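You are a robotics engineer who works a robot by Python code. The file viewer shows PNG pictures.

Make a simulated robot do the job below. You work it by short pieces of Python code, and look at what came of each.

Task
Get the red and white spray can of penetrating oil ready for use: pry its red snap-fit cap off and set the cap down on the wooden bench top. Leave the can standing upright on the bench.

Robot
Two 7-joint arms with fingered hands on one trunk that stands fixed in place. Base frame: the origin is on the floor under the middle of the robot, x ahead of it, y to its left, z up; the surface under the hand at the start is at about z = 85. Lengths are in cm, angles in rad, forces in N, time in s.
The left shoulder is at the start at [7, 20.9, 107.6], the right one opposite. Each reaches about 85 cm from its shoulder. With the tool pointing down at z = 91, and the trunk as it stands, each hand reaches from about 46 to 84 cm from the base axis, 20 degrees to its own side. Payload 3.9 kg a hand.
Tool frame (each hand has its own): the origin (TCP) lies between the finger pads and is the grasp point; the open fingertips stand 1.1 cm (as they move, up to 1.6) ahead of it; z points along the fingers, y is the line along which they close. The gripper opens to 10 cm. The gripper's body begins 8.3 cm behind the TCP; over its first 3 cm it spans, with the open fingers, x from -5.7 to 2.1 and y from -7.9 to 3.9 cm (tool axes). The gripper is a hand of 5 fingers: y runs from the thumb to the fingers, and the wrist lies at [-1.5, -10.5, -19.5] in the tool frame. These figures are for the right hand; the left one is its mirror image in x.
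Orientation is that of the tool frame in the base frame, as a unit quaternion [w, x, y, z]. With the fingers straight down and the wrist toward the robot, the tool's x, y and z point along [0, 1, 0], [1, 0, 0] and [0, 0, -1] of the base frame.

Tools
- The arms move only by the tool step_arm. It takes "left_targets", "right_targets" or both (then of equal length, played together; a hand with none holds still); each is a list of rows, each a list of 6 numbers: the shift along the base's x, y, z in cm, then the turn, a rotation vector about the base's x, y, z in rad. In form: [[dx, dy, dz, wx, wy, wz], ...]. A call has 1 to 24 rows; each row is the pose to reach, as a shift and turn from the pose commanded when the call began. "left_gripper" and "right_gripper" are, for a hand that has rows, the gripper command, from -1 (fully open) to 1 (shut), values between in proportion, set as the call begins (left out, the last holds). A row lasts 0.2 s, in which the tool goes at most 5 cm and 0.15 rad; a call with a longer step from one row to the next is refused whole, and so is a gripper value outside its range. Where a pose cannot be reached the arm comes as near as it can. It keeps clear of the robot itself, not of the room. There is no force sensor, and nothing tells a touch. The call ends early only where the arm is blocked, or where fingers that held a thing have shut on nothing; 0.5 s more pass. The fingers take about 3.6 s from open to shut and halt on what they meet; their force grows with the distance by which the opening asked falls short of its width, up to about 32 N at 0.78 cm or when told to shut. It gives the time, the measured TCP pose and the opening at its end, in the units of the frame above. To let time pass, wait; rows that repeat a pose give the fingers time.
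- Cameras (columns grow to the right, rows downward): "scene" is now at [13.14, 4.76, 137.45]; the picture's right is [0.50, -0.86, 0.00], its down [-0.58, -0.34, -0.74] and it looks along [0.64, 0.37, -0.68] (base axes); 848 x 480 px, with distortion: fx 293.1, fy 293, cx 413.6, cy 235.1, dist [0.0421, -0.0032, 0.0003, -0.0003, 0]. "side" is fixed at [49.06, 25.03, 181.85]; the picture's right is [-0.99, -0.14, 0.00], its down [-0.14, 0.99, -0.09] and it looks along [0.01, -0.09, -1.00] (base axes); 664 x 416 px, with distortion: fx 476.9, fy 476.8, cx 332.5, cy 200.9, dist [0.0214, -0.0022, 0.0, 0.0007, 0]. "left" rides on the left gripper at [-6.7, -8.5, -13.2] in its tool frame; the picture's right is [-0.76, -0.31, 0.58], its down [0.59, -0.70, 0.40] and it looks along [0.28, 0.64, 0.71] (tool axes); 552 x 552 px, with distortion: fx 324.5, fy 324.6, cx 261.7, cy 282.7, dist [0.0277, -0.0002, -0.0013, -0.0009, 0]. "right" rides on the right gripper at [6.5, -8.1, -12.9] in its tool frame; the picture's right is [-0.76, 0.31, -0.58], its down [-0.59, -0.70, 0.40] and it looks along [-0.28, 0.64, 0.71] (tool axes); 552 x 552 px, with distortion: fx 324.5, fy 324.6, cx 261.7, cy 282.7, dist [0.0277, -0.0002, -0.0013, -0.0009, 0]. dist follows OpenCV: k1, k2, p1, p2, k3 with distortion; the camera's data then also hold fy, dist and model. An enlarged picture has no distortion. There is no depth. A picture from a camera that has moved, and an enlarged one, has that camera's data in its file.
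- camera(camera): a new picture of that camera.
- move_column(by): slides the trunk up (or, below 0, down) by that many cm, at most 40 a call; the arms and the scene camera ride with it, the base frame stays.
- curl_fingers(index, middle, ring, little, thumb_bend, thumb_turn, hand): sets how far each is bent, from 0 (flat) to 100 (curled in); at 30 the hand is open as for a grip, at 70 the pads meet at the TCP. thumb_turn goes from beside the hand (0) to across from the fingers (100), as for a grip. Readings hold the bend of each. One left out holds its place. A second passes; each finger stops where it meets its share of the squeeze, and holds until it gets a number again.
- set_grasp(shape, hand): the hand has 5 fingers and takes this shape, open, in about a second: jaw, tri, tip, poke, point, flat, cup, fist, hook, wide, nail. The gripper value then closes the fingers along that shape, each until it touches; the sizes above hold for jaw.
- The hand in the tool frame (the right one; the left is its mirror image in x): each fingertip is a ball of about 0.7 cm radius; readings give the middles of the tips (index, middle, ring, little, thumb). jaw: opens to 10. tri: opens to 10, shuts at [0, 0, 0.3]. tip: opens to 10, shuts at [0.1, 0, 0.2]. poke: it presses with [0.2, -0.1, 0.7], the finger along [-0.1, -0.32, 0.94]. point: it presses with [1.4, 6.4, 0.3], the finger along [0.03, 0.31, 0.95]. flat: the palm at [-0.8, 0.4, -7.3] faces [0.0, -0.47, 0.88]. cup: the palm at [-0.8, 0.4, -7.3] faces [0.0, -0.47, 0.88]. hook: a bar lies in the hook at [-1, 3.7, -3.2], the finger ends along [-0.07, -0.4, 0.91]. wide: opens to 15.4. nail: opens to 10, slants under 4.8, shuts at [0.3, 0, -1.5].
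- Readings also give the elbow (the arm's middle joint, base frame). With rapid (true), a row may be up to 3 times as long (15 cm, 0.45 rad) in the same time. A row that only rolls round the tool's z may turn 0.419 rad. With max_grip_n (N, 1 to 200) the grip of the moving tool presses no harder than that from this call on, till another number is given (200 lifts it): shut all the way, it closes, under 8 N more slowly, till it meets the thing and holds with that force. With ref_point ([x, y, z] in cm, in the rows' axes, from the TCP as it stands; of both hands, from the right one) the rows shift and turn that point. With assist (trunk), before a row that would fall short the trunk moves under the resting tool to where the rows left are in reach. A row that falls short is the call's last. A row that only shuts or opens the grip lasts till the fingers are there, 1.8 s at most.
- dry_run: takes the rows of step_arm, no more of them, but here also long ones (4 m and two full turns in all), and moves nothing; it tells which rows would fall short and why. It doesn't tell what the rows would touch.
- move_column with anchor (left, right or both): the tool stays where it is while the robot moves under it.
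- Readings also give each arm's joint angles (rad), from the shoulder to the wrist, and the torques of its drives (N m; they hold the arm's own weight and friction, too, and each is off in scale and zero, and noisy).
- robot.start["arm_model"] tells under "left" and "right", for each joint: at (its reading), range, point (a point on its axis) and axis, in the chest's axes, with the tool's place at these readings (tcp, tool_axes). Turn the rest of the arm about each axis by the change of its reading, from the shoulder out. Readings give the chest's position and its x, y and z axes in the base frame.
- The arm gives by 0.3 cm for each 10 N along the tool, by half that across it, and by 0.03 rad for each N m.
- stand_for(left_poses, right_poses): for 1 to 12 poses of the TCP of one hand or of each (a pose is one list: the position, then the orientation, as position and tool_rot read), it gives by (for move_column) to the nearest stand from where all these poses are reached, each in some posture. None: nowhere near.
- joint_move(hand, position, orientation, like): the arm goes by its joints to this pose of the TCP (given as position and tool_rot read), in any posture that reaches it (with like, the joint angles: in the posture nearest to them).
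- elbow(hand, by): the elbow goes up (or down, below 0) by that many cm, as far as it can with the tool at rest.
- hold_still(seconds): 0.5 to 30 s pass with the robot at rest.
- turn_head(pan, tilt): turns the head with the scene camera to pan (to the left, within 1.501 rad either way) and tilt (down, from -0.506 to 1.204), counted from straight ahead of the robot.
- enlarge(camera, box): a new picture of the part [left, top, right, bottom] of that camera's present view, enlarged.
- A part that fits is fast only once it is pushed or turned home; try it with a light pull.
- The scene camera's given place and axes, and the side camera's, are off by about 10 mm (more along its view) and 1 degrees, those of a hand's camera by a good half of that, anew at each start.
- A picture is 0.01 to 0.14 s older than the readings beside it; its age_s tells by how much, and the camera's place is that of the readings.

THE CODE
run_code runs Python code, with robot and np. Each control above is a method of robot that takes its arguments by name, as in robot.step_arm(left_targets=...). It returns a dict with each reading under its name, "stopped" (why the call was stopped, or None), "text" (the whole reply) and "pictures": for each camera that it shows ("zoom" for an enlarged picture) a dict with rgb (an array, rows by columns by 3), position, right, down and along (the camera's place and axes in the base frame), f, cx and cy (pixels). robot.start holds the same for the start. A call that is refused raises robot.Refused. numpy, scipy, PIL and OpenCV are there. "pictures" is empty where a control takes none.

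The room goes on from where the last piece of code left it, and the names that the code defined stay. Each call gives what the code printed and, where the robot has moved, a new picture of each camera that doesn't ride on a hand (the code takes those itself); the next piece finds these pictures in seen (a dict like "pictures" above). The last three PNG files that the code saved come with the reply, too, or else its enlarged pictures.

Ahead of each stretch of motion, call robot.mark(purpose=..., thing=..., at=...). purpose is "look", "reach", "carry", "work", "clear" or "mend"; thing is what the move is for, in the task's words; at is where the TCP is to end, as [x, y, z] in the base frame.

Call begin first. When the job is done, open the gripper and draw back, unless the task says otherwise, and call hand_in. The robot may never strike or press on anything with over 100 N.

Request:
begin()

```text
The code runs in /workdir/runs/start0.
time_s: 0.0
left_position: [31.16, 39.02, 116.42]
left_tool_rot: [0.0, 0.539, 0.843, 0.0]
left_finger_gap: 9.98
left_shape: jaw
left_bend: [30.0, 30.0, 30.0, 30.0, 30.0, 98.0]
left_fingertips: [[-0.59, 5.51, -0.1], [1.08, 5.73, 0.33], [2.72, 5.79, -0.09], [4.24, 5.27, -2.17], [0.01, -5.72, 0.38]]
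left_joint angles: [1.813, 1.684, 2.402, 2.159, -0.211, -2.861, 2.093]
left_joint torques: [3.23, -2.4, 3.68, -2.71, -0.4, -0.24, -0.01]
left_elbow: [5.05, 49.67, 109.5]
right_position: [43.29, 0.08, 122.55]
right_tool_rot: [0.001, 0.538, 0.843, -0.001]
right_finger_gap: 9.96
right_shape: jaw
right_bend: [30.0, 30.0, 30.0, 30.0, 30.0, 98.0]
right_fingertips: [[0.65, 5.55, 0.05], [-1.08, 5.73, 0.38], [-2.82, 5.73, 0.05], [-4.29, 5.39, -2.11], [0.0, -5.84, 0.31]]
right_joint angles: [2.96, 0.449, 0.974, 1.672, -0.326, -1.375, 0.916]
right_joint torques: [8.52, 1.04, 4.11, -7.47, -0.22, 0.56, 0.03]
right_elbow: [13.66, -31.22, 133.94]
trunk travel left (down, up): [-71.7, 12.3]
chest position: [0.06, 0.04, 107.53]
chest axes: [[1.0, 0.0, 0.0], [0.0, 1.0, 0.0], [0.0, 0.0, 1.0]]
head pan, tilt: [0.529, 0.744]
at 0 s; pictures: scene, side
```

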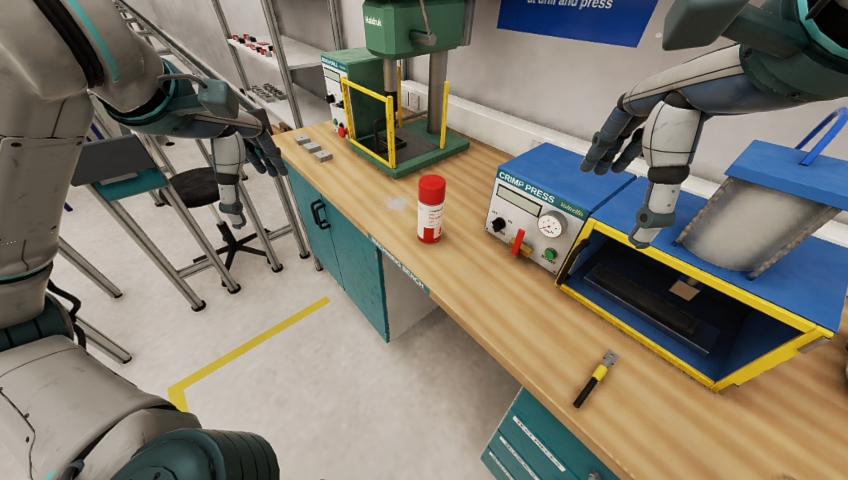

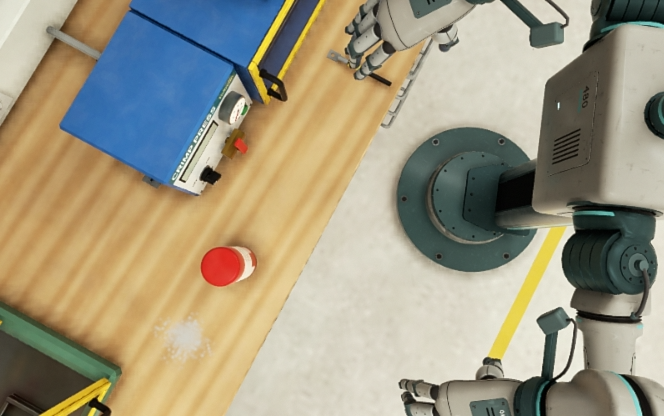

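```python
from PIL import Image
import json
print(robot.start.keys())
print(robot.start['arm_model'])
for k,v in robot.start['pictures'].items():
    print(k,{a:b for a,b in v.items() if a!='rgb'})
z1=robot.enlarge(camera='scene',box=[380,160,490,260])
z2=robot.enlarge(camera='side',box=[180,225,280,305])
for z in (z1,z2):
    print(z['text']); print({a:b for a,b in z['pictures']['zoom'].items() if a!='rgb'}, z['pictures']['zoom']['rgb'].shape)
```

```text
dict_keys(['stopped', 'text', 'time_s', 'left_position', 'left_tool_rot', 'left_finger_gap', 'left_shape', 'left_bend', 'left_fingertips', 'left_joint angles', 'left_joint torques', 'left_elbow', 'right_position', 'right_tool_rot', 'right_finger_gap', 'right_shape', 'right_bend', 'right_fingertips', 'right_joint angles', 'right_joint torques', 'right_elbow', 'trunk travel left (down, up)', 'chest position', 'chest axes', 'head pan, tilt', 'pictures', 'arm_model'])
{'left': {'at': [1.81392, 1.68459, 2.4021, 2.1581, -0.21049, -2.86007, 2.09265], 'range': [[-1.15192, 2.96706], [-0.40143, 2.56563], [-2.56563, 2.56563], [0.03491, 2.51327], [-2.86234, 2.86234], [-2.86234, 2.86234], [-3.00197, 3.00197]], 'point': [[7.0, 13.95, 0.0], [7.0, 20.87, 0.0], [6.05, 29.46, -0.24], [5.22, 49.73, 1.82], [10.62, 47.06, 11.24], [21.02, 35.91, 28.33], [24.03, 37.3, 23.94]], 'axis': [[0.0, -1.0, 0.0], [-0.2407, 0.0, 0.9706], [0.1103, -0.9935, 0.0273], [0.8746, 0.0839, -0.4775], [-0.4541, 0.4869, -0.7462], [-0.9985, 0.0151, -0.0529], [-0.547, -0.2526, 0.7981]], 'slides': [False, False, False, False, False, False, False], 'tcp': [31.21, 38.96, 8.85], 'tool_axes': [[-0.4187, 0.9081, 0.0005], [0.9081, 0.4187, 0.0009], [0.0006, 0.0008, -1.0]]}, 'right': {'at': [2.96008, 0.44907, 0.97459, 1.67133, -0.32673, -1.37532, 0.91665], 'range': [[-1.15192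, 2.96706], [-0.40143, 2.56563], [-2.56563, 2.56563], [0.03491, 2.51327], [-2.86234, 2.86234], [-2.86234, 2.86234], [-3.00197, 3.00197]], 'point': [[7.0, -13.95, 0.0], [7.0, -20.88, 0.0], [8.4, -24.63, 7.66], [13.52, -31.17, 26.28], [20.62, -23.77, 30.71], [34.32, -5.78, 34.42], [37.32, -4.39, 30.03]], 'axis': [[0.0, -1.0, 0.0], [0.9836, 0.0, -0.1805], [0.1626, -0.4341, 0.8861], [-0.7699, 0.5059, 0.3891], [0.5977, 0.7852, 0.1618], [0.9925, -0.1214, 0.0139], [0.546, 0.2529, -0.7987]], 'slides': [False, False, False, False, False, False, False], 'tcp': [43.23, 0.01, 14.92], 'tool_axes': [[-0.4198, 0.9076, 0.0004], [0.9076, 0.4198, 0.0], [-0.0002, 0.0003, -1.0]]}}
scene {'position': array([ 13.14,   4.76, 137.45]), 'right': array([ 0.5045, -0.8634,  0.    ]), 'down': array([-0.584 , -0.3412, -0.7366]), 'along': array([ 0.636 ,  0.3716, -0.6764]), 'f': 293.1, 'cx': 413.6, 'cy': 235.1, 'fy': 293.0, 'dist': array([ 0.0421, -0.0032,  0.0003, -0.0003,  0.    ]), 'model': 'radial', 'age_s': 0.029}
right {'position': array([ 33.  ,   2.52, 135.43]), 'right': array([ 0.5969, -0.5574,  0.577 ]), 'down': array([-0.3884, -0.8301, -0.4001]), 'along': array([ 0.702 ,  0.0147, -0.712 ]), 'f': 324.5, 'cx': 261.7, 'cy': 282.7, 'fy': 324.6, 'dist': array([ 0.0277, -0.0002, -0.0013, -0.0009,  0.    ]), 'model': 'radial', 'age_s': 0.043}
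left {'position': array([ 26.29,  29.42, 129.53]), 'right': array([ 0.0398, -0.8153, -0.5777]), 'down': array([-0.8851,  0.2395, -0.3991]), 'along': array([ 0.4637,  0.5272, -0.7121]), 'f': 324.5, 'cx': 261.7, 'cy': 282.7, 'fy': 324.6, 'dist': array([ 0.0277, -0.0002, -0.0013, -0.0009,  0.    ]), 'model': 'radial', 'age_s': 0.02}
side {'position': array([ 49.06,  25.03, 181.85]), 'right': array([-0.9896, -0.1441,  0.    ]), 'down': array([-0.1435,  0.9854, -0.0912]), 'along': array([ 0.0131, -0.0902, -0.9958]), 'f': 476.9, 'cx': 332.5, 'cy': 200.9, 'fy': 476.8, 'dist': array([ 0.0214, -0.0022,  0.    ,  0.0007,  0.    ]), 'model': 'radial', 'age_s': 0.044}
4.82 times; it has an f, cx and cy of its own
{'position': array([ 13.14,   4.76, 137.45]), 'right': array([ 0.5045, -0.8634,  0.    ]), 'down': array([-0.584 , -0.3412, -0.7366]), 'along': array([ 0.636 ,  0.3716, -0.6764]), 'f': 1414.2, 'cx': 321.1, 'cy': 361.4, 'age_s': 0.029} (482, 848, 3)
5.19 times; it has an f, cx and cy of its own
{'position': array([ 49.06,  25.03, 181.85]), 'right': array([-0.9896, -0.1441,  0.    ]), 'down': array([-0.1435,  0.9854, -0.0912]), 'along': array([ 0.0131, -0.0902, -0.9958]), 'f': 2473.6, 'cx': 862.9, 'cy': -124.8, 'age_s': 0.044} (415, 664, 3)
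at 0 s; pictures: 002_zoom.png, 003_zoom.png
```

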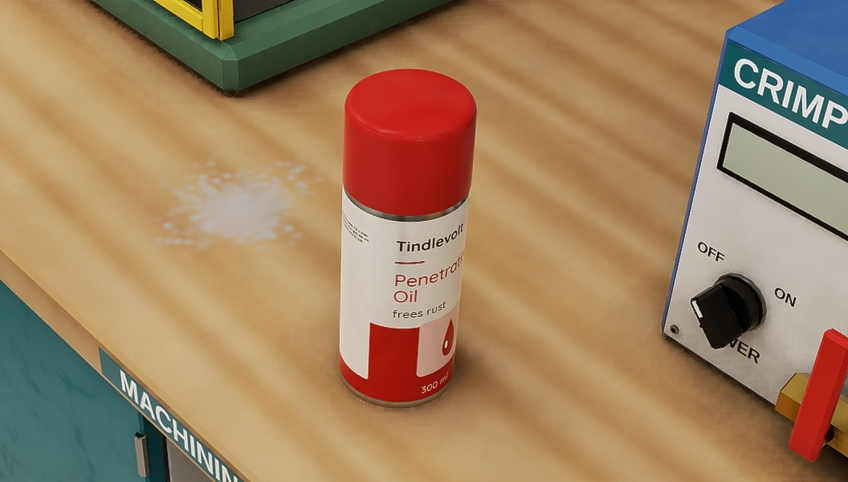

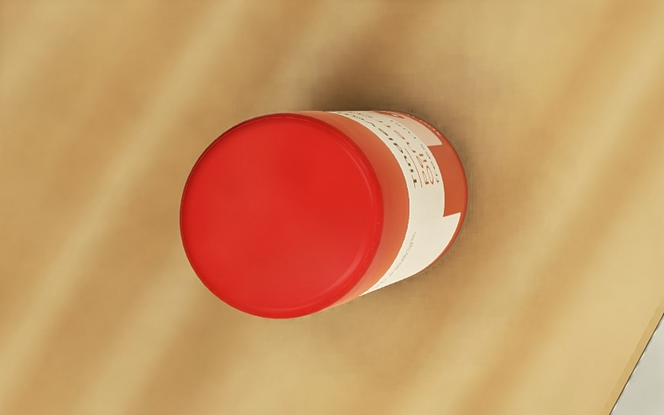

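```python
import cv2
from scipy.spatial.transform import Rotation as R
np.set_printoptions(precision=3,suppress=True,linewidth=160)
def ray(c,u,v):
    fy=c.get('fy',c['f'])
    if c.get('dist') is not None:
        K=np.array([[c['f'],0,c['cx']],[0,fy,c['cy']],[0,0,1]])
        x,y=cv2.undistortPoints(np.array([[[u,v]]],float),K,np.array(c['dist']))[0,0]
    else: x,y=(u-c['cx'])/c['f'],(v-c['cy'])/fy
    d=c['right']*x+c['down']*y+c['along']
    return np.array(c['position']),d/np.linalg.norm(d)
def proj(c,P):
    P=np.atleast_2d(P)-c['position']
    X=np.stack([P@c['right'],P@c['down'],P@c['along']],1)
    fy=c.get('fy',c['f'])
    K=np.array([[c['f'],0,c['cx']],[0,fy,c['cy']],[0,0,1]])
    d=np.array(c['dist']) if c.get('dist') is not None else np.zeros(5)
    return cv2.projectPoints(X,np.zeros(3),np.zeros(3),K,d)[0][:,0]
def tri(rs):
    A=np.zeros((3,3));b=np.zeros(3)
    for o,d in rs:
        M=np.eye(3)-np.outer(d,d);A+=M;b+=M@o
    p=np.linalg.solve(A,b)
    return p,[np.linalg.norm(np.cross(p-o,d)) for o,d in rs]
def onz(c,u,v,z):
    o,d=ray(c,u,v);return o+d*(z-o[2])/d[2]
c1=z1['pictures']['zoom'];c2=z2['pictures']['zoom']
print(tri([ray(c1,411,104),ray(c2,281,216)]))
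print(tri([ray(c1,397,366),ray(c2,383,193)]))
Image.fromarray(robot.start['pictures']['left']['rgb']).save('l.png')
Image.fromarray(robot.start['pictures']['right']['rgb']).save('r.png')
Image.fromarray(robot.start['pictures']['scene']['rgb']).resize((1696,960),Image.LANCZOS).save('s.png')
```

```text
(array([67.607, 31.478, 99.281]), [np.float64(0.06591042115732108), np.float64(0.06591042115733896)])
(array([67.64 , 31.457, 81.508]), [np.float64(0.019998343071713755), np.float64(0.019998343071728972)])
at 0 s; pictures: l.png, r.png, s.png
```

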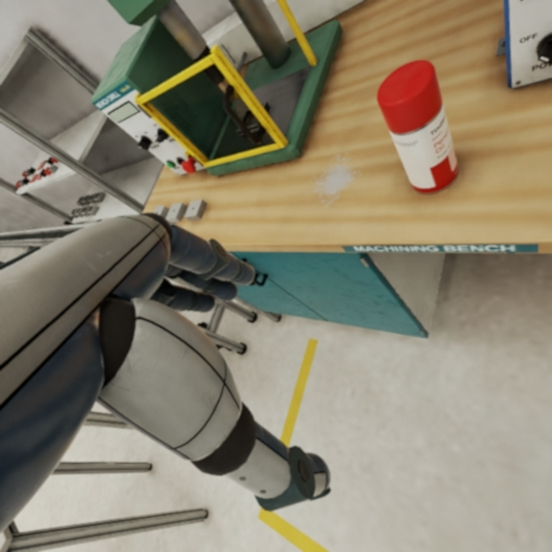

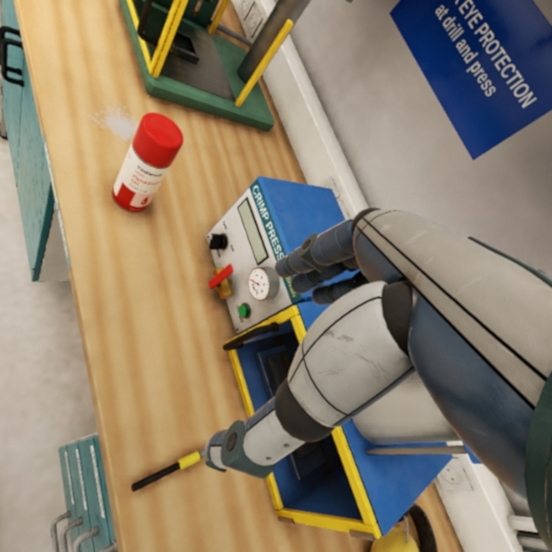

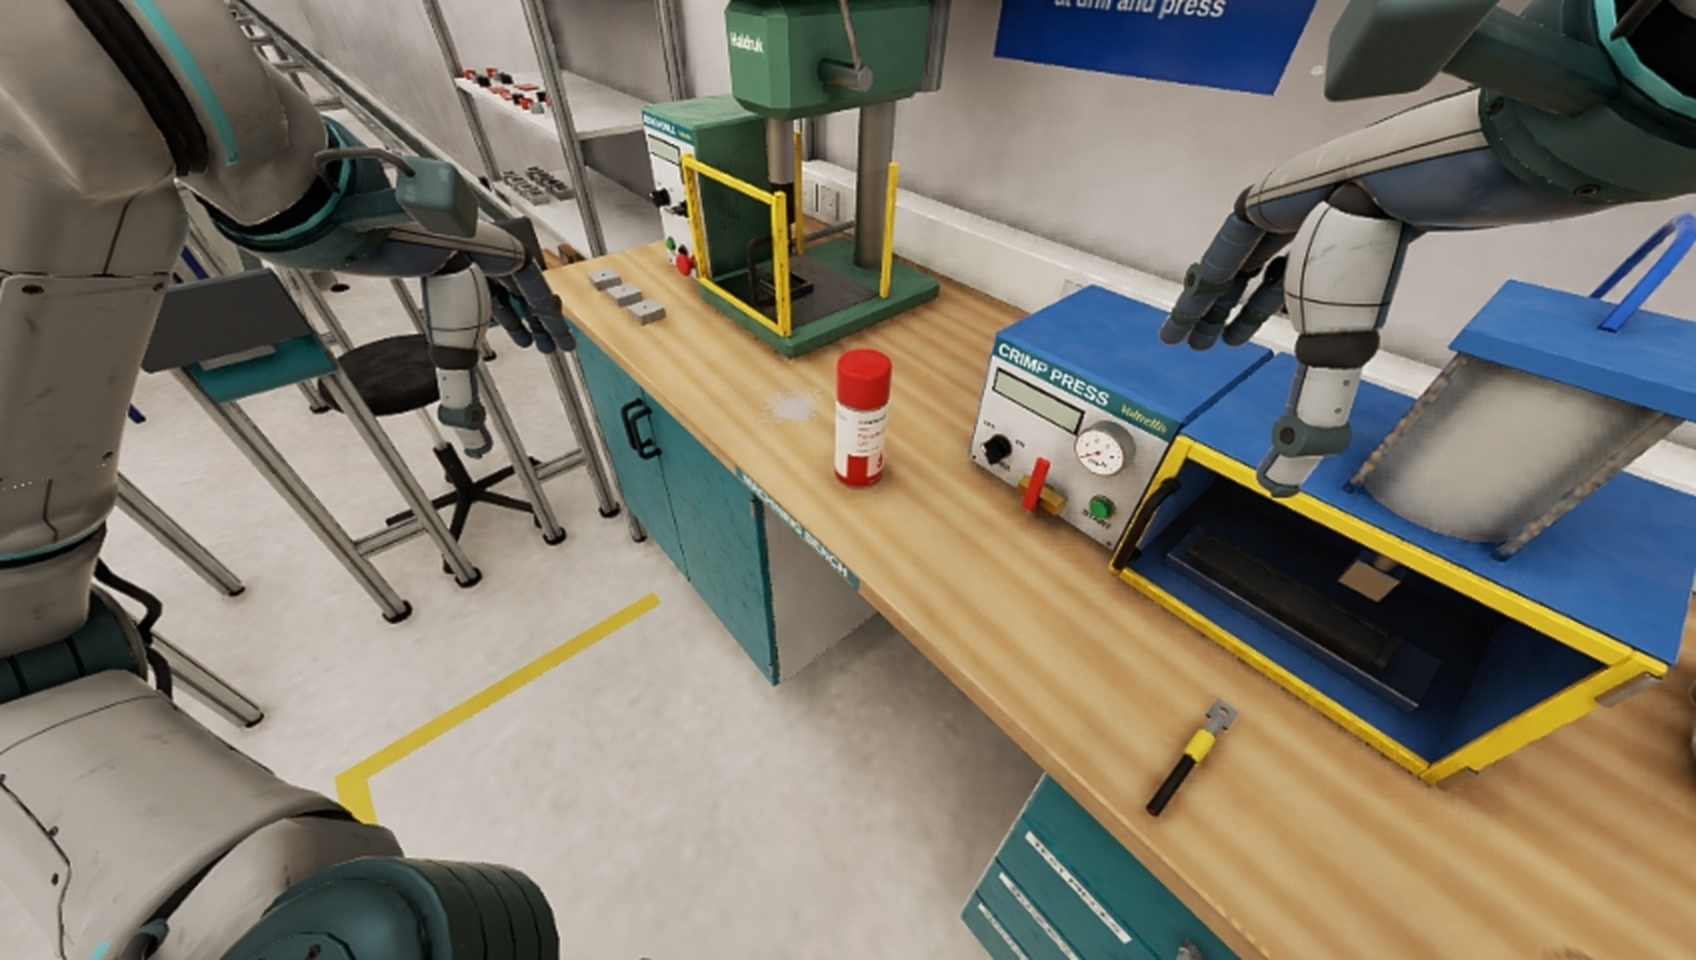

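```python
z3=robot.enlarge(camera='left',box=[345,50,495,200])
z4=robot.enlarge(camera='right',box=[85,100,210,225])
c3=z3['pictures']['zoom'];c4=z4['pictures']['zoom']
for z in (z3,z4):
    print(z['text']); print({a:b for a,b in z['pictures']['zoom'].items() if a!='rgb'}, z['pictures']['zoom']['rgb'].shape)
```

```text
3.73 times; it has an f, cx and cy of its own
{'position': array([ 26.29,  29.42, 129.53]), 'right': array([ 0.04 , -0.815, -0.578]), 'down': array([-0.885,  0.239, -0.399]), 'along': array([ 0.464,  0.527, -0.712]), 'f': 1211.0, 'cx': -306.5, 'cy': 853.8, 'age_s': 0.02} (552, 552, 3)
4.46 times; it has an f, cx and cy of its own
{'position': array([ 33.  ,   2.52, 135.43]), 'right': array([ 0.597, -0.557,  0.577]), 'down': array([-0.388, -0.83 , -0.4  ]), 'along': array([ 0.702,  0.015, -0.712]), 'f': 1446.5, 'cx': 779.3, 'cy': 805.2, 'age_s': 0.043} (552, 552, 3)
at 0 s; pictures: 004_zoom.png, 005_zoom.png
```

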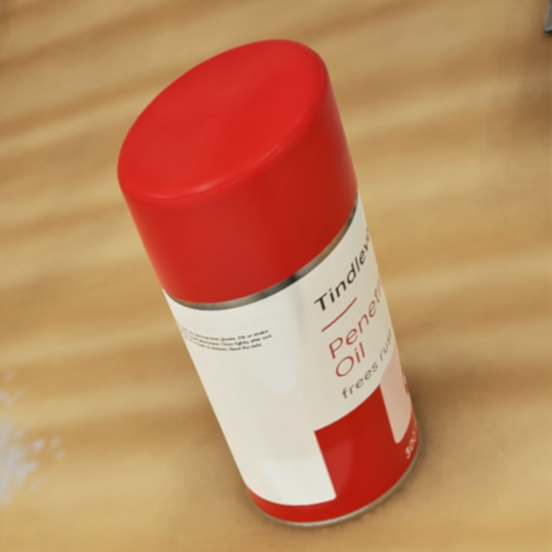

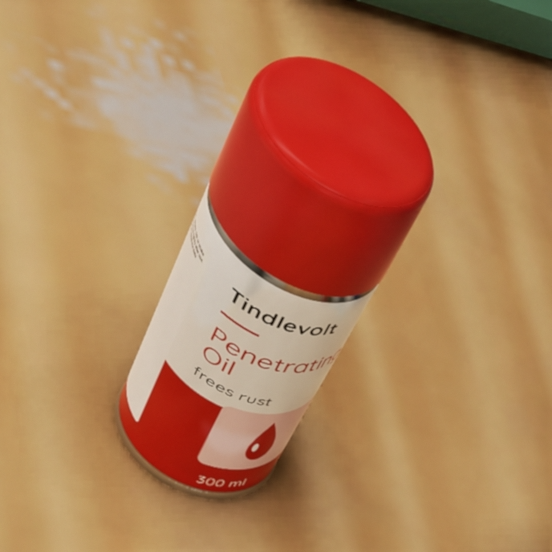

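```python
obs={'A':[(c1,370,323),(c2,444,217),(c3,314,430),(c4,165,360)],
'B':[(c1,395,263),(c3,322,327),(c4,221,312)],
'C':[(c1,411,104),(c2,281,216),(c3,222,121),(c4,343,134)]}
import itertools
for k,o in obs.items():
    print(k,tri([ray(*a) for a in o]))
    for i,j in itertools.combinations(range(len(o)),2):
        print('   ',i,j,tri([ray(*o[i]),ray(*o[j])]))
def Q(q): return R.from_quat([q[1],q[2],q[3],q[0]])
def toq(r): q=r.as_quat(); return [float(q[3]),float(q[0]),float(q[1]),float(q[2])]
def tips(s,h): return Q(s[h+'_tool_rot']).apply(np.array(s[h+'_fingertips']))+np.array(s[h+'_position'])
S=robot.start
def overlay(c,pts,fn,col=(0,255,0),rad=None):
    im=np.ascontiguousarray(c['rgb'].copy())
    for P,p in zip(np.atleast_2d(pts),proj(c,pts)):
        r=3 if rad is None else int(rad*c['f']/((P-c['position'])@c['along']))
        cv2.circle(im,(int(round(p[0])),int(round(p[1]))),r,col,1)
    Image.fromarray(im).save(fn)
za=robot.enlarge(camera='scene',box=[560,110,720,260])['pictures']['zoom']
zb=robot.enlarge(camera='scene',box=[190,120,320,240])['pictures']['zoom']
zc=robot.enlarge(camera='side',box=[320,0,480,100])['pictures']['zoom']
overlay(za,tips(S,'right'),'a.png',rad=.7);overlay(zb,tips(S,'left'),'b.png',rad=.7);overlay(zc,tips(S,'right'),'c.png',rad=.7)
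```

```text
A (array([64.235, 31.141, 88.124]), [np.float64(0.5930195065335095), np.float64(0.4838124686831071), np.float64(0.5023990065222717), np.float64(0.8282402651665216)])
    0 1 (array([64.153, 31.574, 87.395]), [np.float64(0.05360711243360809), np.float64(0.05360711243360829)])
    0 2 (array([62.812, 30.652, 89.144]), [np.float64(0.2952774455360891), np.float64(0.2952774455360898)])
    0 3 (array([68.146, 33.751, 83.662]), [np.float64(0.20656806841141764), np.float64(0.20656806841143627)])
    1 2 (array([63.935, 31.091, 88.409]), [np.float64(0.4584048629198383), np.float64(0.4584048629198363)])
    1 3 (array([64.274, 31.144, 88.919]), [np.float64(0.5368996350064388), np.float64(0.536899635006451)])
    2 3 (array([64.483, 30.776, 88.419]), [np.float64(0.4716261731136454), np.float64(0.4716261731136536)])
B (array([64.561, 29.764, 92.614]), [np.float64(0.7603054665858398), np.float64(0.3493500941332141), np.float64(0.6678462083865228)])
    0 1 (array([63.051, 29.455, 93.565]), [np.float64(0.375187269660244), np.float64(0.37518726966025373)])
    0 2 (array([68.377, 32.424, 88.496]), [np.float64(0.2144169618180979), np.float64(0.2144169618181112)])
    1 2 (array([64.683, 29.52 , 92.991]), [np.float64(0.36240751318627834), np.float64(0.36240751318631265)])
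C (array([ 67.546,  31.003, 100.09 ]), [np.float64(0.6369684653615032), np.float64(0.4938810072836959), np.float64(0.5157032256695191), np.float64(0.6443328232832745)])
    0 1 (array([67.607, 31.478, 99.281]), [np.float64(0.06591042115732108), np.float64(0.06591042115733896)])
    0 2 (array([ 65.902,  30.463, 100.934]), [np.float64(0.35676921697807784), np.float64(0.35676921697808667)])
    0 3 (array([71.37 , 33.41 , 96.906]), [np.float64(0.281192979423455), np.float64(0.2811929794234617)])
    1 2 (array([ 67.29 ,  30.965, 100.438]), [np.float64(0.47983348301197976), np.float64(0.47983348301198175)])
    1 3 (array([ 67.616,  31.107, 100.547]), [np.float64(0.45934321258585475), np.float64(0.459343212585861)])
    2 3 (array([ 67.627,  30.577, 100.495]), [np.float64(0.297838454612726), np.float64(0.2978384546127321)])
at 0 s; pictures: a.png, b.png, c.png
```

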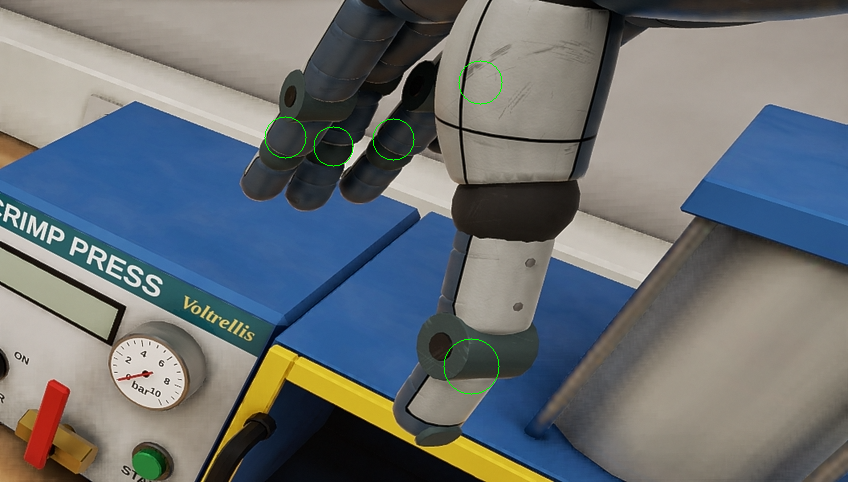

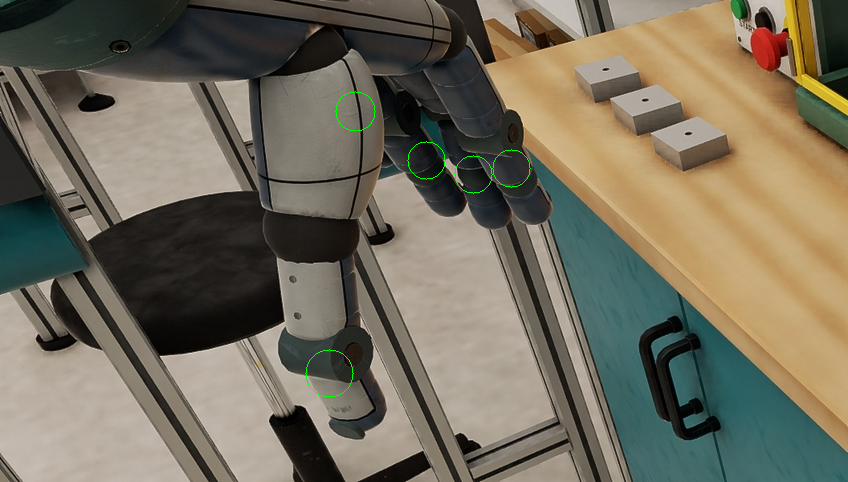

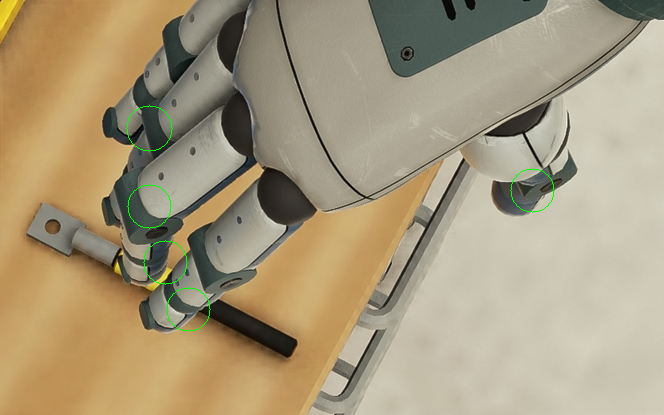

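```python
zd=robot.enlarge(camera='side',box=[380,340,520,416])['pictures']['zoom']
ze=robot.enlarge(camera='left',box=[110,230,400,520])['pictures']['zoom']
zf=robot.enlarge(camera='right',box=[110,220,400,510])['pictures']['zoom']
overlay(zd,tips(S,'left'),'a.png',rad=.7);overlay(ze,tips(S,'left'),'b.png',rad=.7);overlay(zf,tips(S,'right'),'c.png',rad=.7)
```

```text
at 0 s; pictures: a.png, b.png, c.png
```

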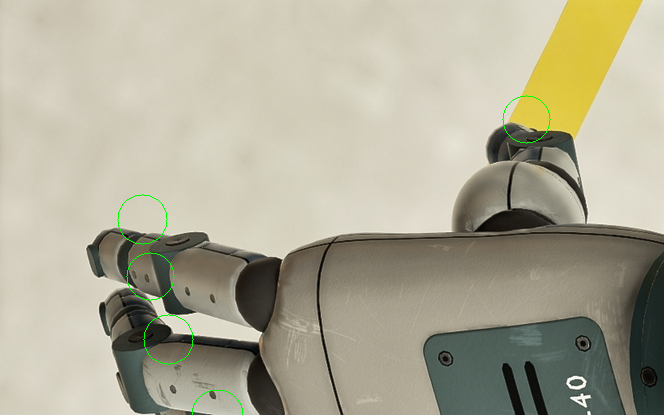

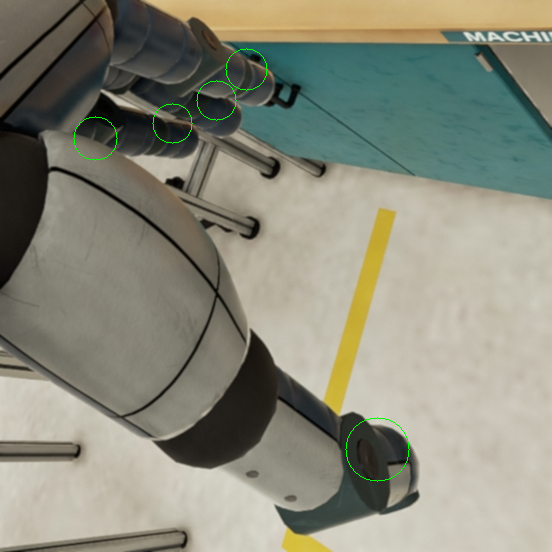

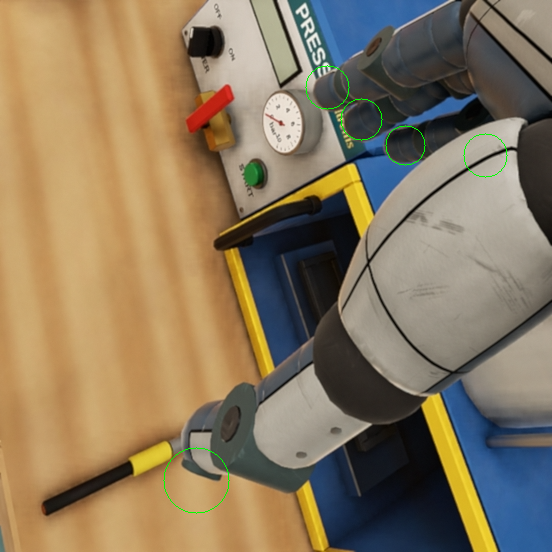

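```python
zg=robot.enlarge(camera='scene',box=[460,130,660,300])['pictures']['zoom']
zh=robot.enlarge(camera='side',box=[40,0,360,210])['pictures']['zoom']
zi=robot.enlarge(camera='right',box=[180,160,370,350])['pictures']['zoom']
```

```text
at 0 s; pictures: 012_zoom.png, 013_zoom.png, 014_zoom.png
```

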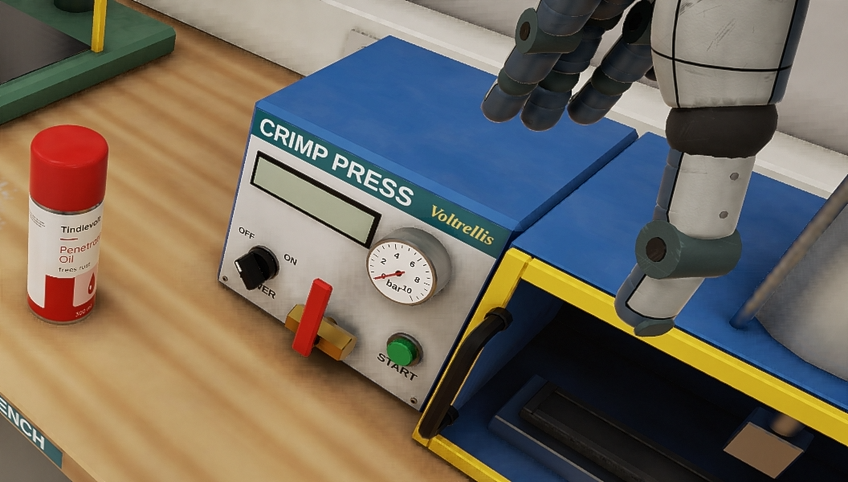

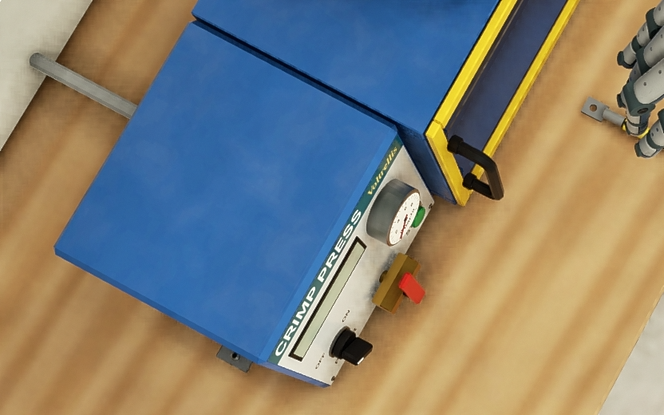

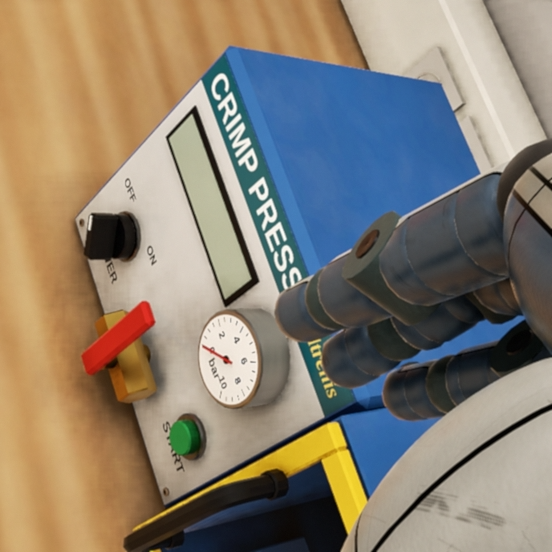

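```python
zj=robot.enlarge(camera='scene',box=[270,60,490,200])['pictures']['zoom']
zk=robot.enlarge(camera='left',box=[120,10,360,250])['pictures']['zoom']
zl=robot.enlarge(camera='right',box=[110,0,310,200])['pictures']['zoom']
```

```text
at 0 s; pictures: 015_zoom.png, 016_zoom.png, 017_zoom.png
```

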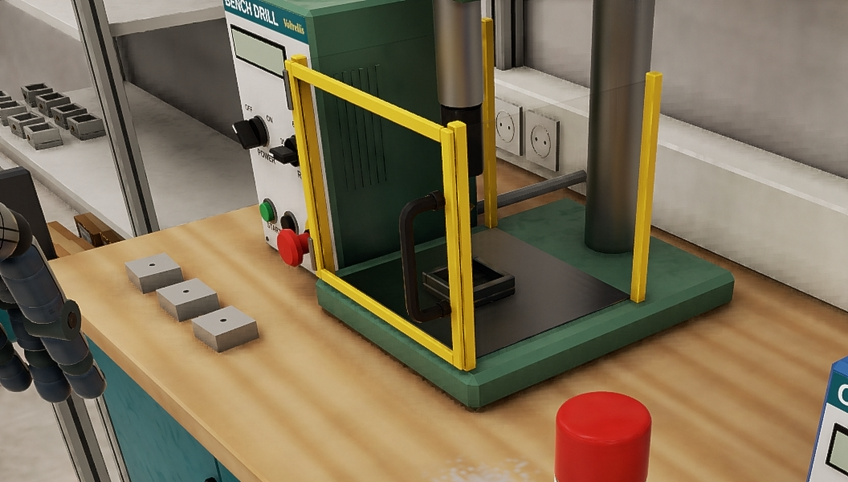

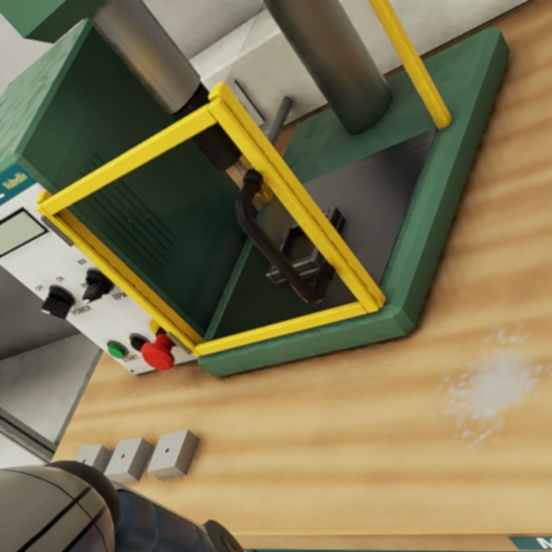

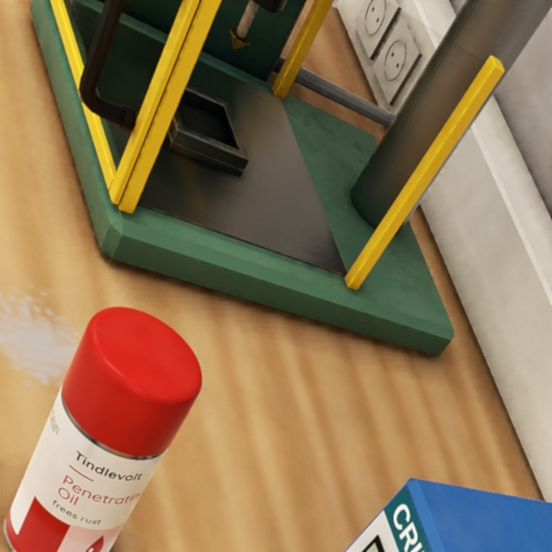

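```python
zm=robot.enlarge(camera='side',box=[0,280,220,416])['pictures']['zoom']
zn=robot.enlarge(camera='left',box=[282,0,552,270])['pictures']['zoom']
zo=robot.enlarge(camera='scene',box=[540,330,680,420])['pictures']['zoom']
```

```text
at 0 s; pictures: 018_zoom.png, 019_zoom.png, 020_zoom.png
```

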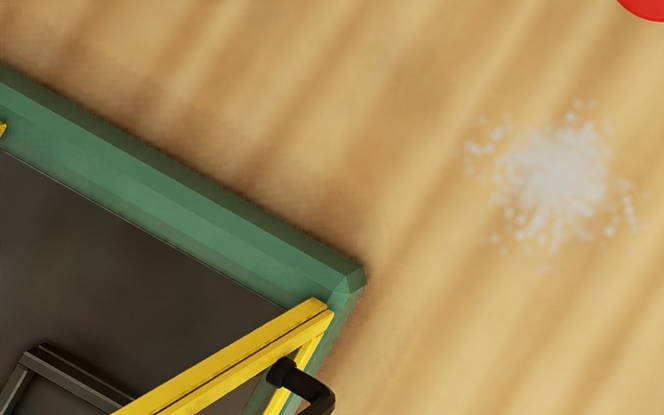

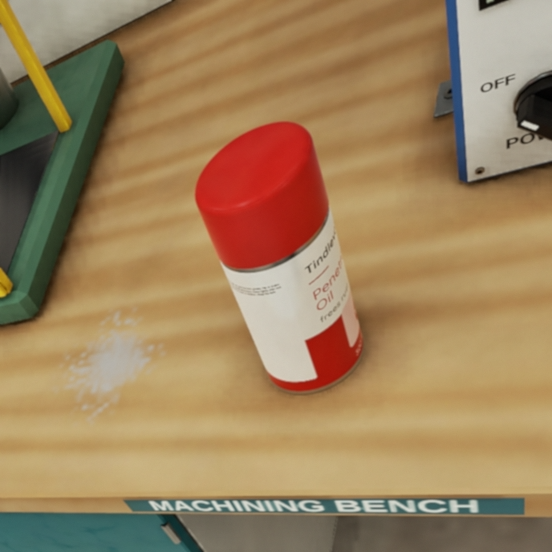

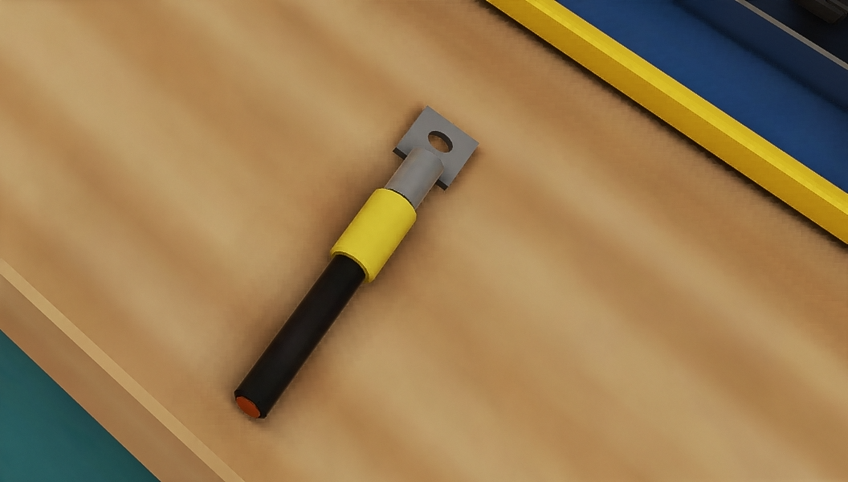

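```python
from scipy.optimize import least_squares
for c in (c1,za,zb,zg,zj,zo): c['name']='scene'
for c in (c2,zc,zd,zh,zm): c['name']='side'
for c in (c3,ze,zk,zn): c['name']='left'
for c in (c4,zf,zi,zl): c['name']='right'
for k,c in S['pictures'].items(): c['name']=k
names=['scene','side','left','right']
def corr(c,x,name=None):
    i=names.index(name or c['name']); p=x[6*i:6*i+6]
    M=np.stack([c['right'],c['down'],c['along']],1)
    M2=M@R.from_rotvec(p[3:]).as_matrix()
    d=dict(c); d['position']=np.array(c['position'])+M@p[:3]; d['right'],d['down'],d['along']=M2.T
    return d
ties=dict(obs)
ties.update({
'screwL':[(zg,225,278),(zh,334,379),(zi,82,222),(zn,479,170),(c1,674,330)],
'screwR':[(zg,414,401),(zi,166,492)],
'gauge':[(zg,400,273),(zh,405,219),(zi,227,360)],
'lcdTL':[(zg,258,150),(zh,288,356),(zi,195,106)],
'lcdTR':[(zg,382,214),(zh,356,236),(zi,259,281)],
'lcdBL':[(zg,250,184),(zh,301,362),(zi,166,136),(zn,480,10)],
'boxback':[(zg,390,36),(zh,55,246),(zi,442,84)],
'lughole':[(zo,440,141),(zc,52,227)],
'cableend':[(zo,248,406),(zf,45,509),(zc,295,349)],
'postTop':[(zj,654,74),(zl,496,63)],
'postBot':[(zj,638,302),(zl,353,288),(zk,444,127)],
'blk':[(zj,223,320),(zk,167,450)],
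'blk2':[(zj,186,291),(zk,124,454)],
'basecorner':[(zj,473,389),(zk,401,322),(zl,113,236),(zm,349,281)],
})
tr=tips(S,'right');tl=tips(S,'left')
known=[(za,262,180,tr[0]),(za,308,189,tr[1]),(za,360,183,tr[2]),(za,422,415,tr[4]),
(zb,532,207,tl[0]),(zb,493,211,tl[1]),(zb,448,199,tl[2]),(zb,360,412,tl[4]),
(zc,166,310,tr[0]),(zc,143,264,tr[1]),(zc,125,122,tr[3]),(zc,514,193,tr[4]),
(zd,117,253,tl[0]),(zd,126,312,tl[1]),(zd,510,147,tl[4]),
(ze,255,86,tl[0]),(ze,222,117,tl[1]),(ze,180,138,tl[2]),(ze,388,465,tl[4]),
(zi,304,311,tr[0]),(zi,350,359,tr[1]),(zi,411,392,tr[2]),(zf,212,437,tr[4])]
tk=list(ties)
x0=np.concatenate([np.zeros(24)]+[tri([ray(*a) for a in ties[k]])[0] for k in tk])
def res(x):
    r=[]
    for i,n in enumerate(names):
        s=1 if i<2 else .55
        r+=list(x[6*i:6*i+3]/(np.array([.6,.6,1.0])*s))+list(x[6*i+3:6*i+6]/(.011*s))
    for j,k in enumerate(tk):
        P=x[24+3*j:27+3*j]
        for c,u,v in ties[k]:
            cc=corr(c,x); dist=(P-cc['position'])@cc['along']
            r+=list((proj(cc,P)[0]-[u,v])/c['f']*dist/(0.2 if k in('basecorner','boxback','postBot','postTop') else 0.08))
    for c,u,v,P in known:
        cc=corr(c,x); dist=(P-cc['position'])@cc['along']
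        r+=list((proj(cc,P)[0]-[u,v])/c['f']*dist/0.2)
    return np.array(r)
sol=least_squares(res,x0,loss='soft_l1');X=sol.x
print(X[:24].reshape(4,6)); 
for j,k in enumerate(tk): print(k,X[24+3*j:27+3*j])
print(np.round(res(X),1))
```

```text
[[-0.14  -1.056 -1.48   0.001  0.003 -0.002]
 [ 0.856 -0.354  1.3    0.001 -0.001 -0.002]
 [-0.18  -0.4   -0.103  0.002 -0.004  0.003]
 [-0.059 -0.069 -1.689 -0.001 -0.007 -0.003]]
A [62.741 30.69  90.402]
B [62.997 29.504 94.757]
C [ 65.925  30.56  102.065]
screwL [75.698 17.801 85.94 ]
screwR [68.777 -1.179 85.993]
gauge [68.284  3.625 98.332]
lcdTL [ 75.654  17.459 100.56 ]
lcdTR [ 71.648   6.338 100.631]
lcdBL [75.581 17.492 97.213]
boxback [ 94.767  11.721 104.554]
lughole [ 54.057 -14.326  84.87 ]
cableend [41.28  -9.719 85.326]
postTop [108.265  47.842 110.989]
postBot [110.16   48.505  87.215]
blk [83.482 85.066 87.204]
blk2 [84.277 90.709 88.85 ]
basecorner [85.449 54.364 86.792]
[-0.2 -1.8 -1.5  0.1  0.3 -0.2  1.4 -0.6  1.3  0.1 -0.1 -0.2 -0.5 -1.2 -0.2  0.4 -0.6  0.6 -0.2 -0.2 -3.1 -0.2 -1.1 -0.5 -0.  -0.2 -0.2  0.   0.2  0.1 -0.2
  0.   0.2 -0.4  0.3  0.7  0.1 -0.2 -0.3  0.5  0.3 -0.4 -1.2 -0.4  0.2  0.2 -0.1  0.3 -0.3 -0.1 -0.3 -0.   0.5  0.3  0.1 -0.9 -0.  -0.   0.   0.1 -0.4  0.2
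  0.  -0.3  0.2 -0.1  0.2  0.6  0.1  0.   0.2 -0.6 -0.2  0.3  0.1  0.2  0.6 -0.1 -0.1 -0.6 -0.1 -0.4 -0.6  0.4 -0.1  0.   0.4 -0.2 -0.   0.4 -0.2  0.2  0.
 -0.  -0.   0.   0.3 -0.1 -0.1  0.1 -0.1  0.3  0.   0.   0.  -0.   0.5 -0.1 -0.3 -0.1 -0.1  0.1 -0.1  0.3 -0.1 -0.3  0.1 -0.3  0.1  0.3  0.1  1.2 -0.6 -1.9
  0.1  0.3  0.4  0.6 -0.3  0.3 -0.3  0.1  0.4  0.1  0.6 -0.5 -0.4 -0.1 -0.1  0.  -0.1 -0.2 -0.  -0.2 -0.2  0.2 -0.2 -0.1  0.   0.6  0.4 -0.4  0.2 -0.1  0.1
 -0.2  0.1  0.5 -0.1 -0.4  0.3 -0.5  0.1 -0.3  0.1  0.2 -0.3 -0.  -0.1 -0.4 -0.   0.2  0.1  0.3]
at 0 s; pictures: none, as the robot has not moved
```

```python
def C(c,name=None): return corr(c,X,name)
th=np.linspace(0,2*np.pi,721)
def circ(cx,cy,z,r): return np.stack([cx+r*np.cos(th),cy+r*np.sin(th),np.full_like(th,z)],1)
rings={'seam':[(c1,[(352,197),(375,210),(405,216),(440,212),(462,200)]),(c3,[(175,297),(215,303),(260,291),(300,270),(335,238)]),(c4,[(214,213),(240,248),(280,279),(320,294),(355,295)])],
'base':[(c1,[(347,388),(370,402),(398,407),(425,403),(447,389)]),(c3,[(262,513),(300,528),(345,522),(385,500),(412,470)]),(c4,[(121,432),(145,468),(185,492),(220,498),(255,489)]),(c2,[(468,192),(455,147),(452,240)])]}
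def r2(p):
    r=[]
    for k,z,rad in (('seam',p[2],p[3]),('base',p[4],p[5])):
        for c,pts in rings[k]:
            q=proj(C(c),circ(p[0],p[1],z,rad))
            for u in pts: r.append(np.min(np.linalg.norm(q-u,axis=1)))
    r+=[(p[0]-65.925)*30,(p[1]-30.56)*30]
    return r
s2=least_squares(r2,[65.9,30.56,97,3.3,84.5,3.3],diff_step=1e-4);print(s2.x,np.round(s2.fun,1))
p=s2.x
for c,fn in((c1,'a.png'),(c3,'b.png'),(c2,'c.png')):
    im=np.ascontiguousarray(c['rgb'].copy())
    for z,rad in((p[2],p[3]),(p[4],p[5]),(102.1,p[3]-.3)):
        cv2.polylines(im,[np.round(proj(C(c),circ(p[0],p[1],z,rad))).astype(np.int32)],True,(0,255,0),1)
    Image.fromarray(im).save(fn)
sd=C(S['pictures']['side']);sc=C(S['pictures']['scene'])
print('edge',onz(sd,226,412,84.5),onz(sd,380,128,84.5))
print('stain',onz(sd,186,338,84.5))
print('drill corner',onz(sd,122,370,84.5),onz(sd,0,300,84.5))
print('knob',tri([ray(C(zg),243,270),ray(C(zh),364,350),ray(C(zi),92,236)]))
print('valve top',tri([ray(C(zg),321,283),ray(C(zh),411,281),ray(C(zi),147,311)]))
print('box top corner',tri([ray(C(zg),257,102),ray(C(zh),264,361),ray(C(zi),230,47)]))
```

```text
[65.999 30.595 97.798  3.319 84.511  3.169] [0.3 0.3 0.3 0.5 0.1 1.2 1.8 1.  1.3 0.4 1.  2.5 1.5 1.1 0.5 1.  0.8 1.1 0.5 0.9 1.3 0.7 0.5 0.2 0.5 0.7 0.4 0.4 0.2 1.  0.6 0.9 2.4 2.2 1.1]
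edge [64.05  59.269 84.5  ] [42.191 -0.612 84.5  ]
stain [74.178 46.639 84.5  ]
drill corner [85.402 54.393 84.5  ] [111.537  44.592  84.5  ]
knob (array([71.723, 15.267, 90.867]), [np.float64(0.3084146158927559), np.float64(0.31731379570645374), np.float64(0.16666828352545698)])
valve top (array([67.45 ,  8.606, 95.784]), [np.float64(0.07439514748141081), np.float64(0.037740794714261464), np.float64(0.10810348390641451)])
box top corner (array([ 76.126,  18.501, 104.647]), [np.float64(0.04883714396464078), np.float64(0.011768424777882402), np.float64(0.054470683543801635)])
at 0 s; pictures: a.png, b.png, c.png
```

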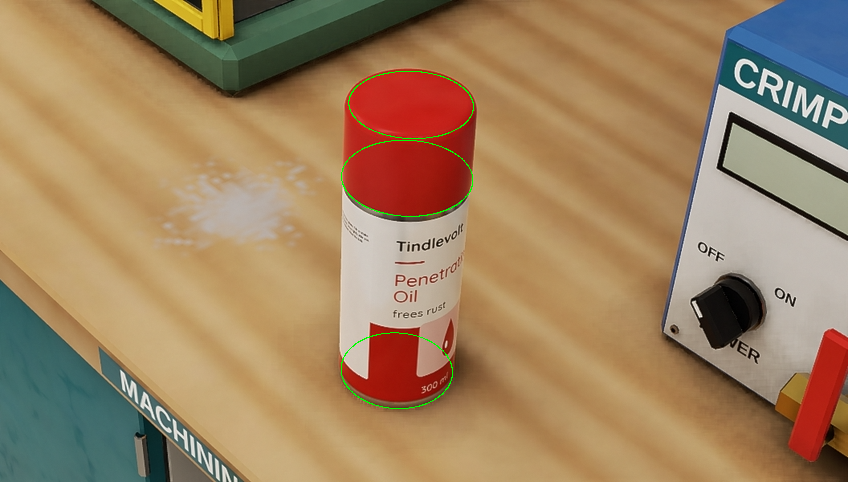

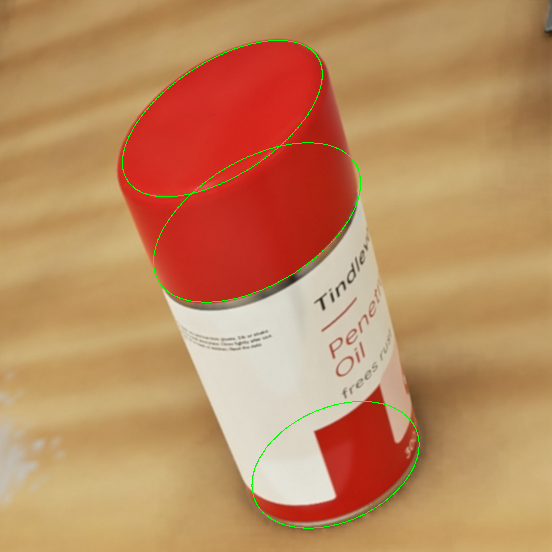

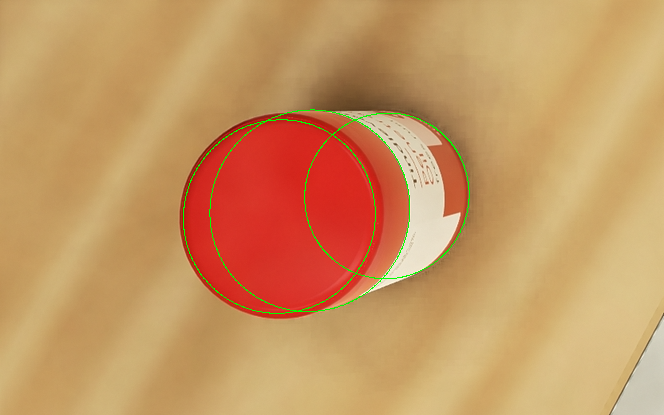

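```python
CAN=np.array([65.96,30.58]); ZB=84.5
def az(a): a=np.radians(a); return np.array([np.cos(a),np.sin(a),0.])
UP=np.array([0,0,1.])
def Rside(a):
    z=az(a);x=UP;y=np.cross(z,x);return R.from_matrix(np.stack([x,y,z],1))
def Rtop(a):
    y=az(a);z=-UP;x=np.cross(y,z);return R.from_matrix(np.stack([x,y,z],1))
cmd={h:(np.array(S[h+'_position']),Q(S[h+'_tool_rot'])) for h in('left','right')}
def rows(h,poses):
    p0,r0=cmd[h]
    return [[float(v) for v in np.concatenate([p-p0,(r*r0.inv()).as_rotvec()])] for p,r in poses]
def can(z): return np.array([CAN[0],CAN[1],z])
for a in (55,62,70):
    r=Rside(a)
    P=[(can(99)-12*az(a)-4*az(a-90),r),(can(93)-7*az(a),r),(can(93)+1.3*az(a),r)]
    print(a,np.linalg.norm(rows('right',P)[0][3:]),robot.dry_run(right_targets=rows('right',P))['text'])
for a in (-25,-10,10,25):
    r=Rtop(a)
    P=[(can(110),r),(can(100),r),(can(110),r),(np.array([58.8,18.3,108]),r),(np.array([58.8,18.3,86.8]),r)]
    print(a,robot.dry_run(left_targets=rows('left',P))['text'])
```

```text
55 1.8251742624829623 right hand would fall short: row 1, 2, 3 (row 1: joint 5, 7 at its end (1 is at the shoulder); short by 5.2 cm and 0.262 rad; the last pose is in reach with the trunk moved by -15.0 cm; with assist the robot looks for a place from which the rows are in reach)
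right fingertips at the last pose, as now bent (base frame): [[71.2, 28.4, 93.5], [71.5, 28.6, 91.8], [71.3, 28.3, 90.1], [69.8, 26.8, 88.6], [62.1, 35.1, 93.0]]
62 1.7730829206047884 right hand would fall short: row 1, 2, 3 (row 1: joint 5, 7 at its end (1 is at the shoulder); short by 4.6 cm and 0.227 rad; another posture of the arm reaches the last pose; with assist the robot looks for a place from which the rows are in reach)
right fingertips at the last pose, as now bent (base frame): [[71.4, 29.1, 93.5], [71.7, 29.3, 91.8], [71.5, 29.0, 90.1], [70.2, 27.3, 88.6], [61.5, 34.6, 93.0]]
70 1.7198017001372956 every row is in reach
right fingertips at the last pose, as now bent (base frame): [[71.5, 29.8, 93.5], [71.8, 30.2, 91.8], [71.7, 29.8, 90.1], [70.6, 28.0, 88.6], [61.0, 34.0, 93.0]]
-25 every row is in reach
left fingertips at the last pose, as now bent (base frame): [[63.6, 15.4, 86.8], [64.5, 16.8, 86.4], [65.3, 18.3, 86.8], [65.5, 19.9, 88.9], [53.6, 20.7, 86.5]]
-10 every row is in reach
left fingertips at the last pose, as now bent (base frame): [[64.2, 16.7, 86.8], [64.7, 18.3, 86.4], [65.1, 20.0, 86.8], [64.8, 21.6, 88.9], [53.1, 19.3, 86.5]]
10 every row is in reach
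left fingertips at the last pose, as now bent (base frame): [[64.4, 18.6, 86.8], [64.3, 20.3, 86.4], [64.1, 22.0, 86.8], [63.3, 23.4, 88.9], [53.1, 17.2, 86.5]]
25 every row is in reach
left fingertips at the last pose, as now bent (base frame): [[64.1, 20.0, 86.8], [63.6, 21.6, 86.4], [62.9, 23.2, 86.8], [61.8, 24.4, 88.9], [53.6, 15.8, 86.5]]
at 0 s; pictures: scene, side
```

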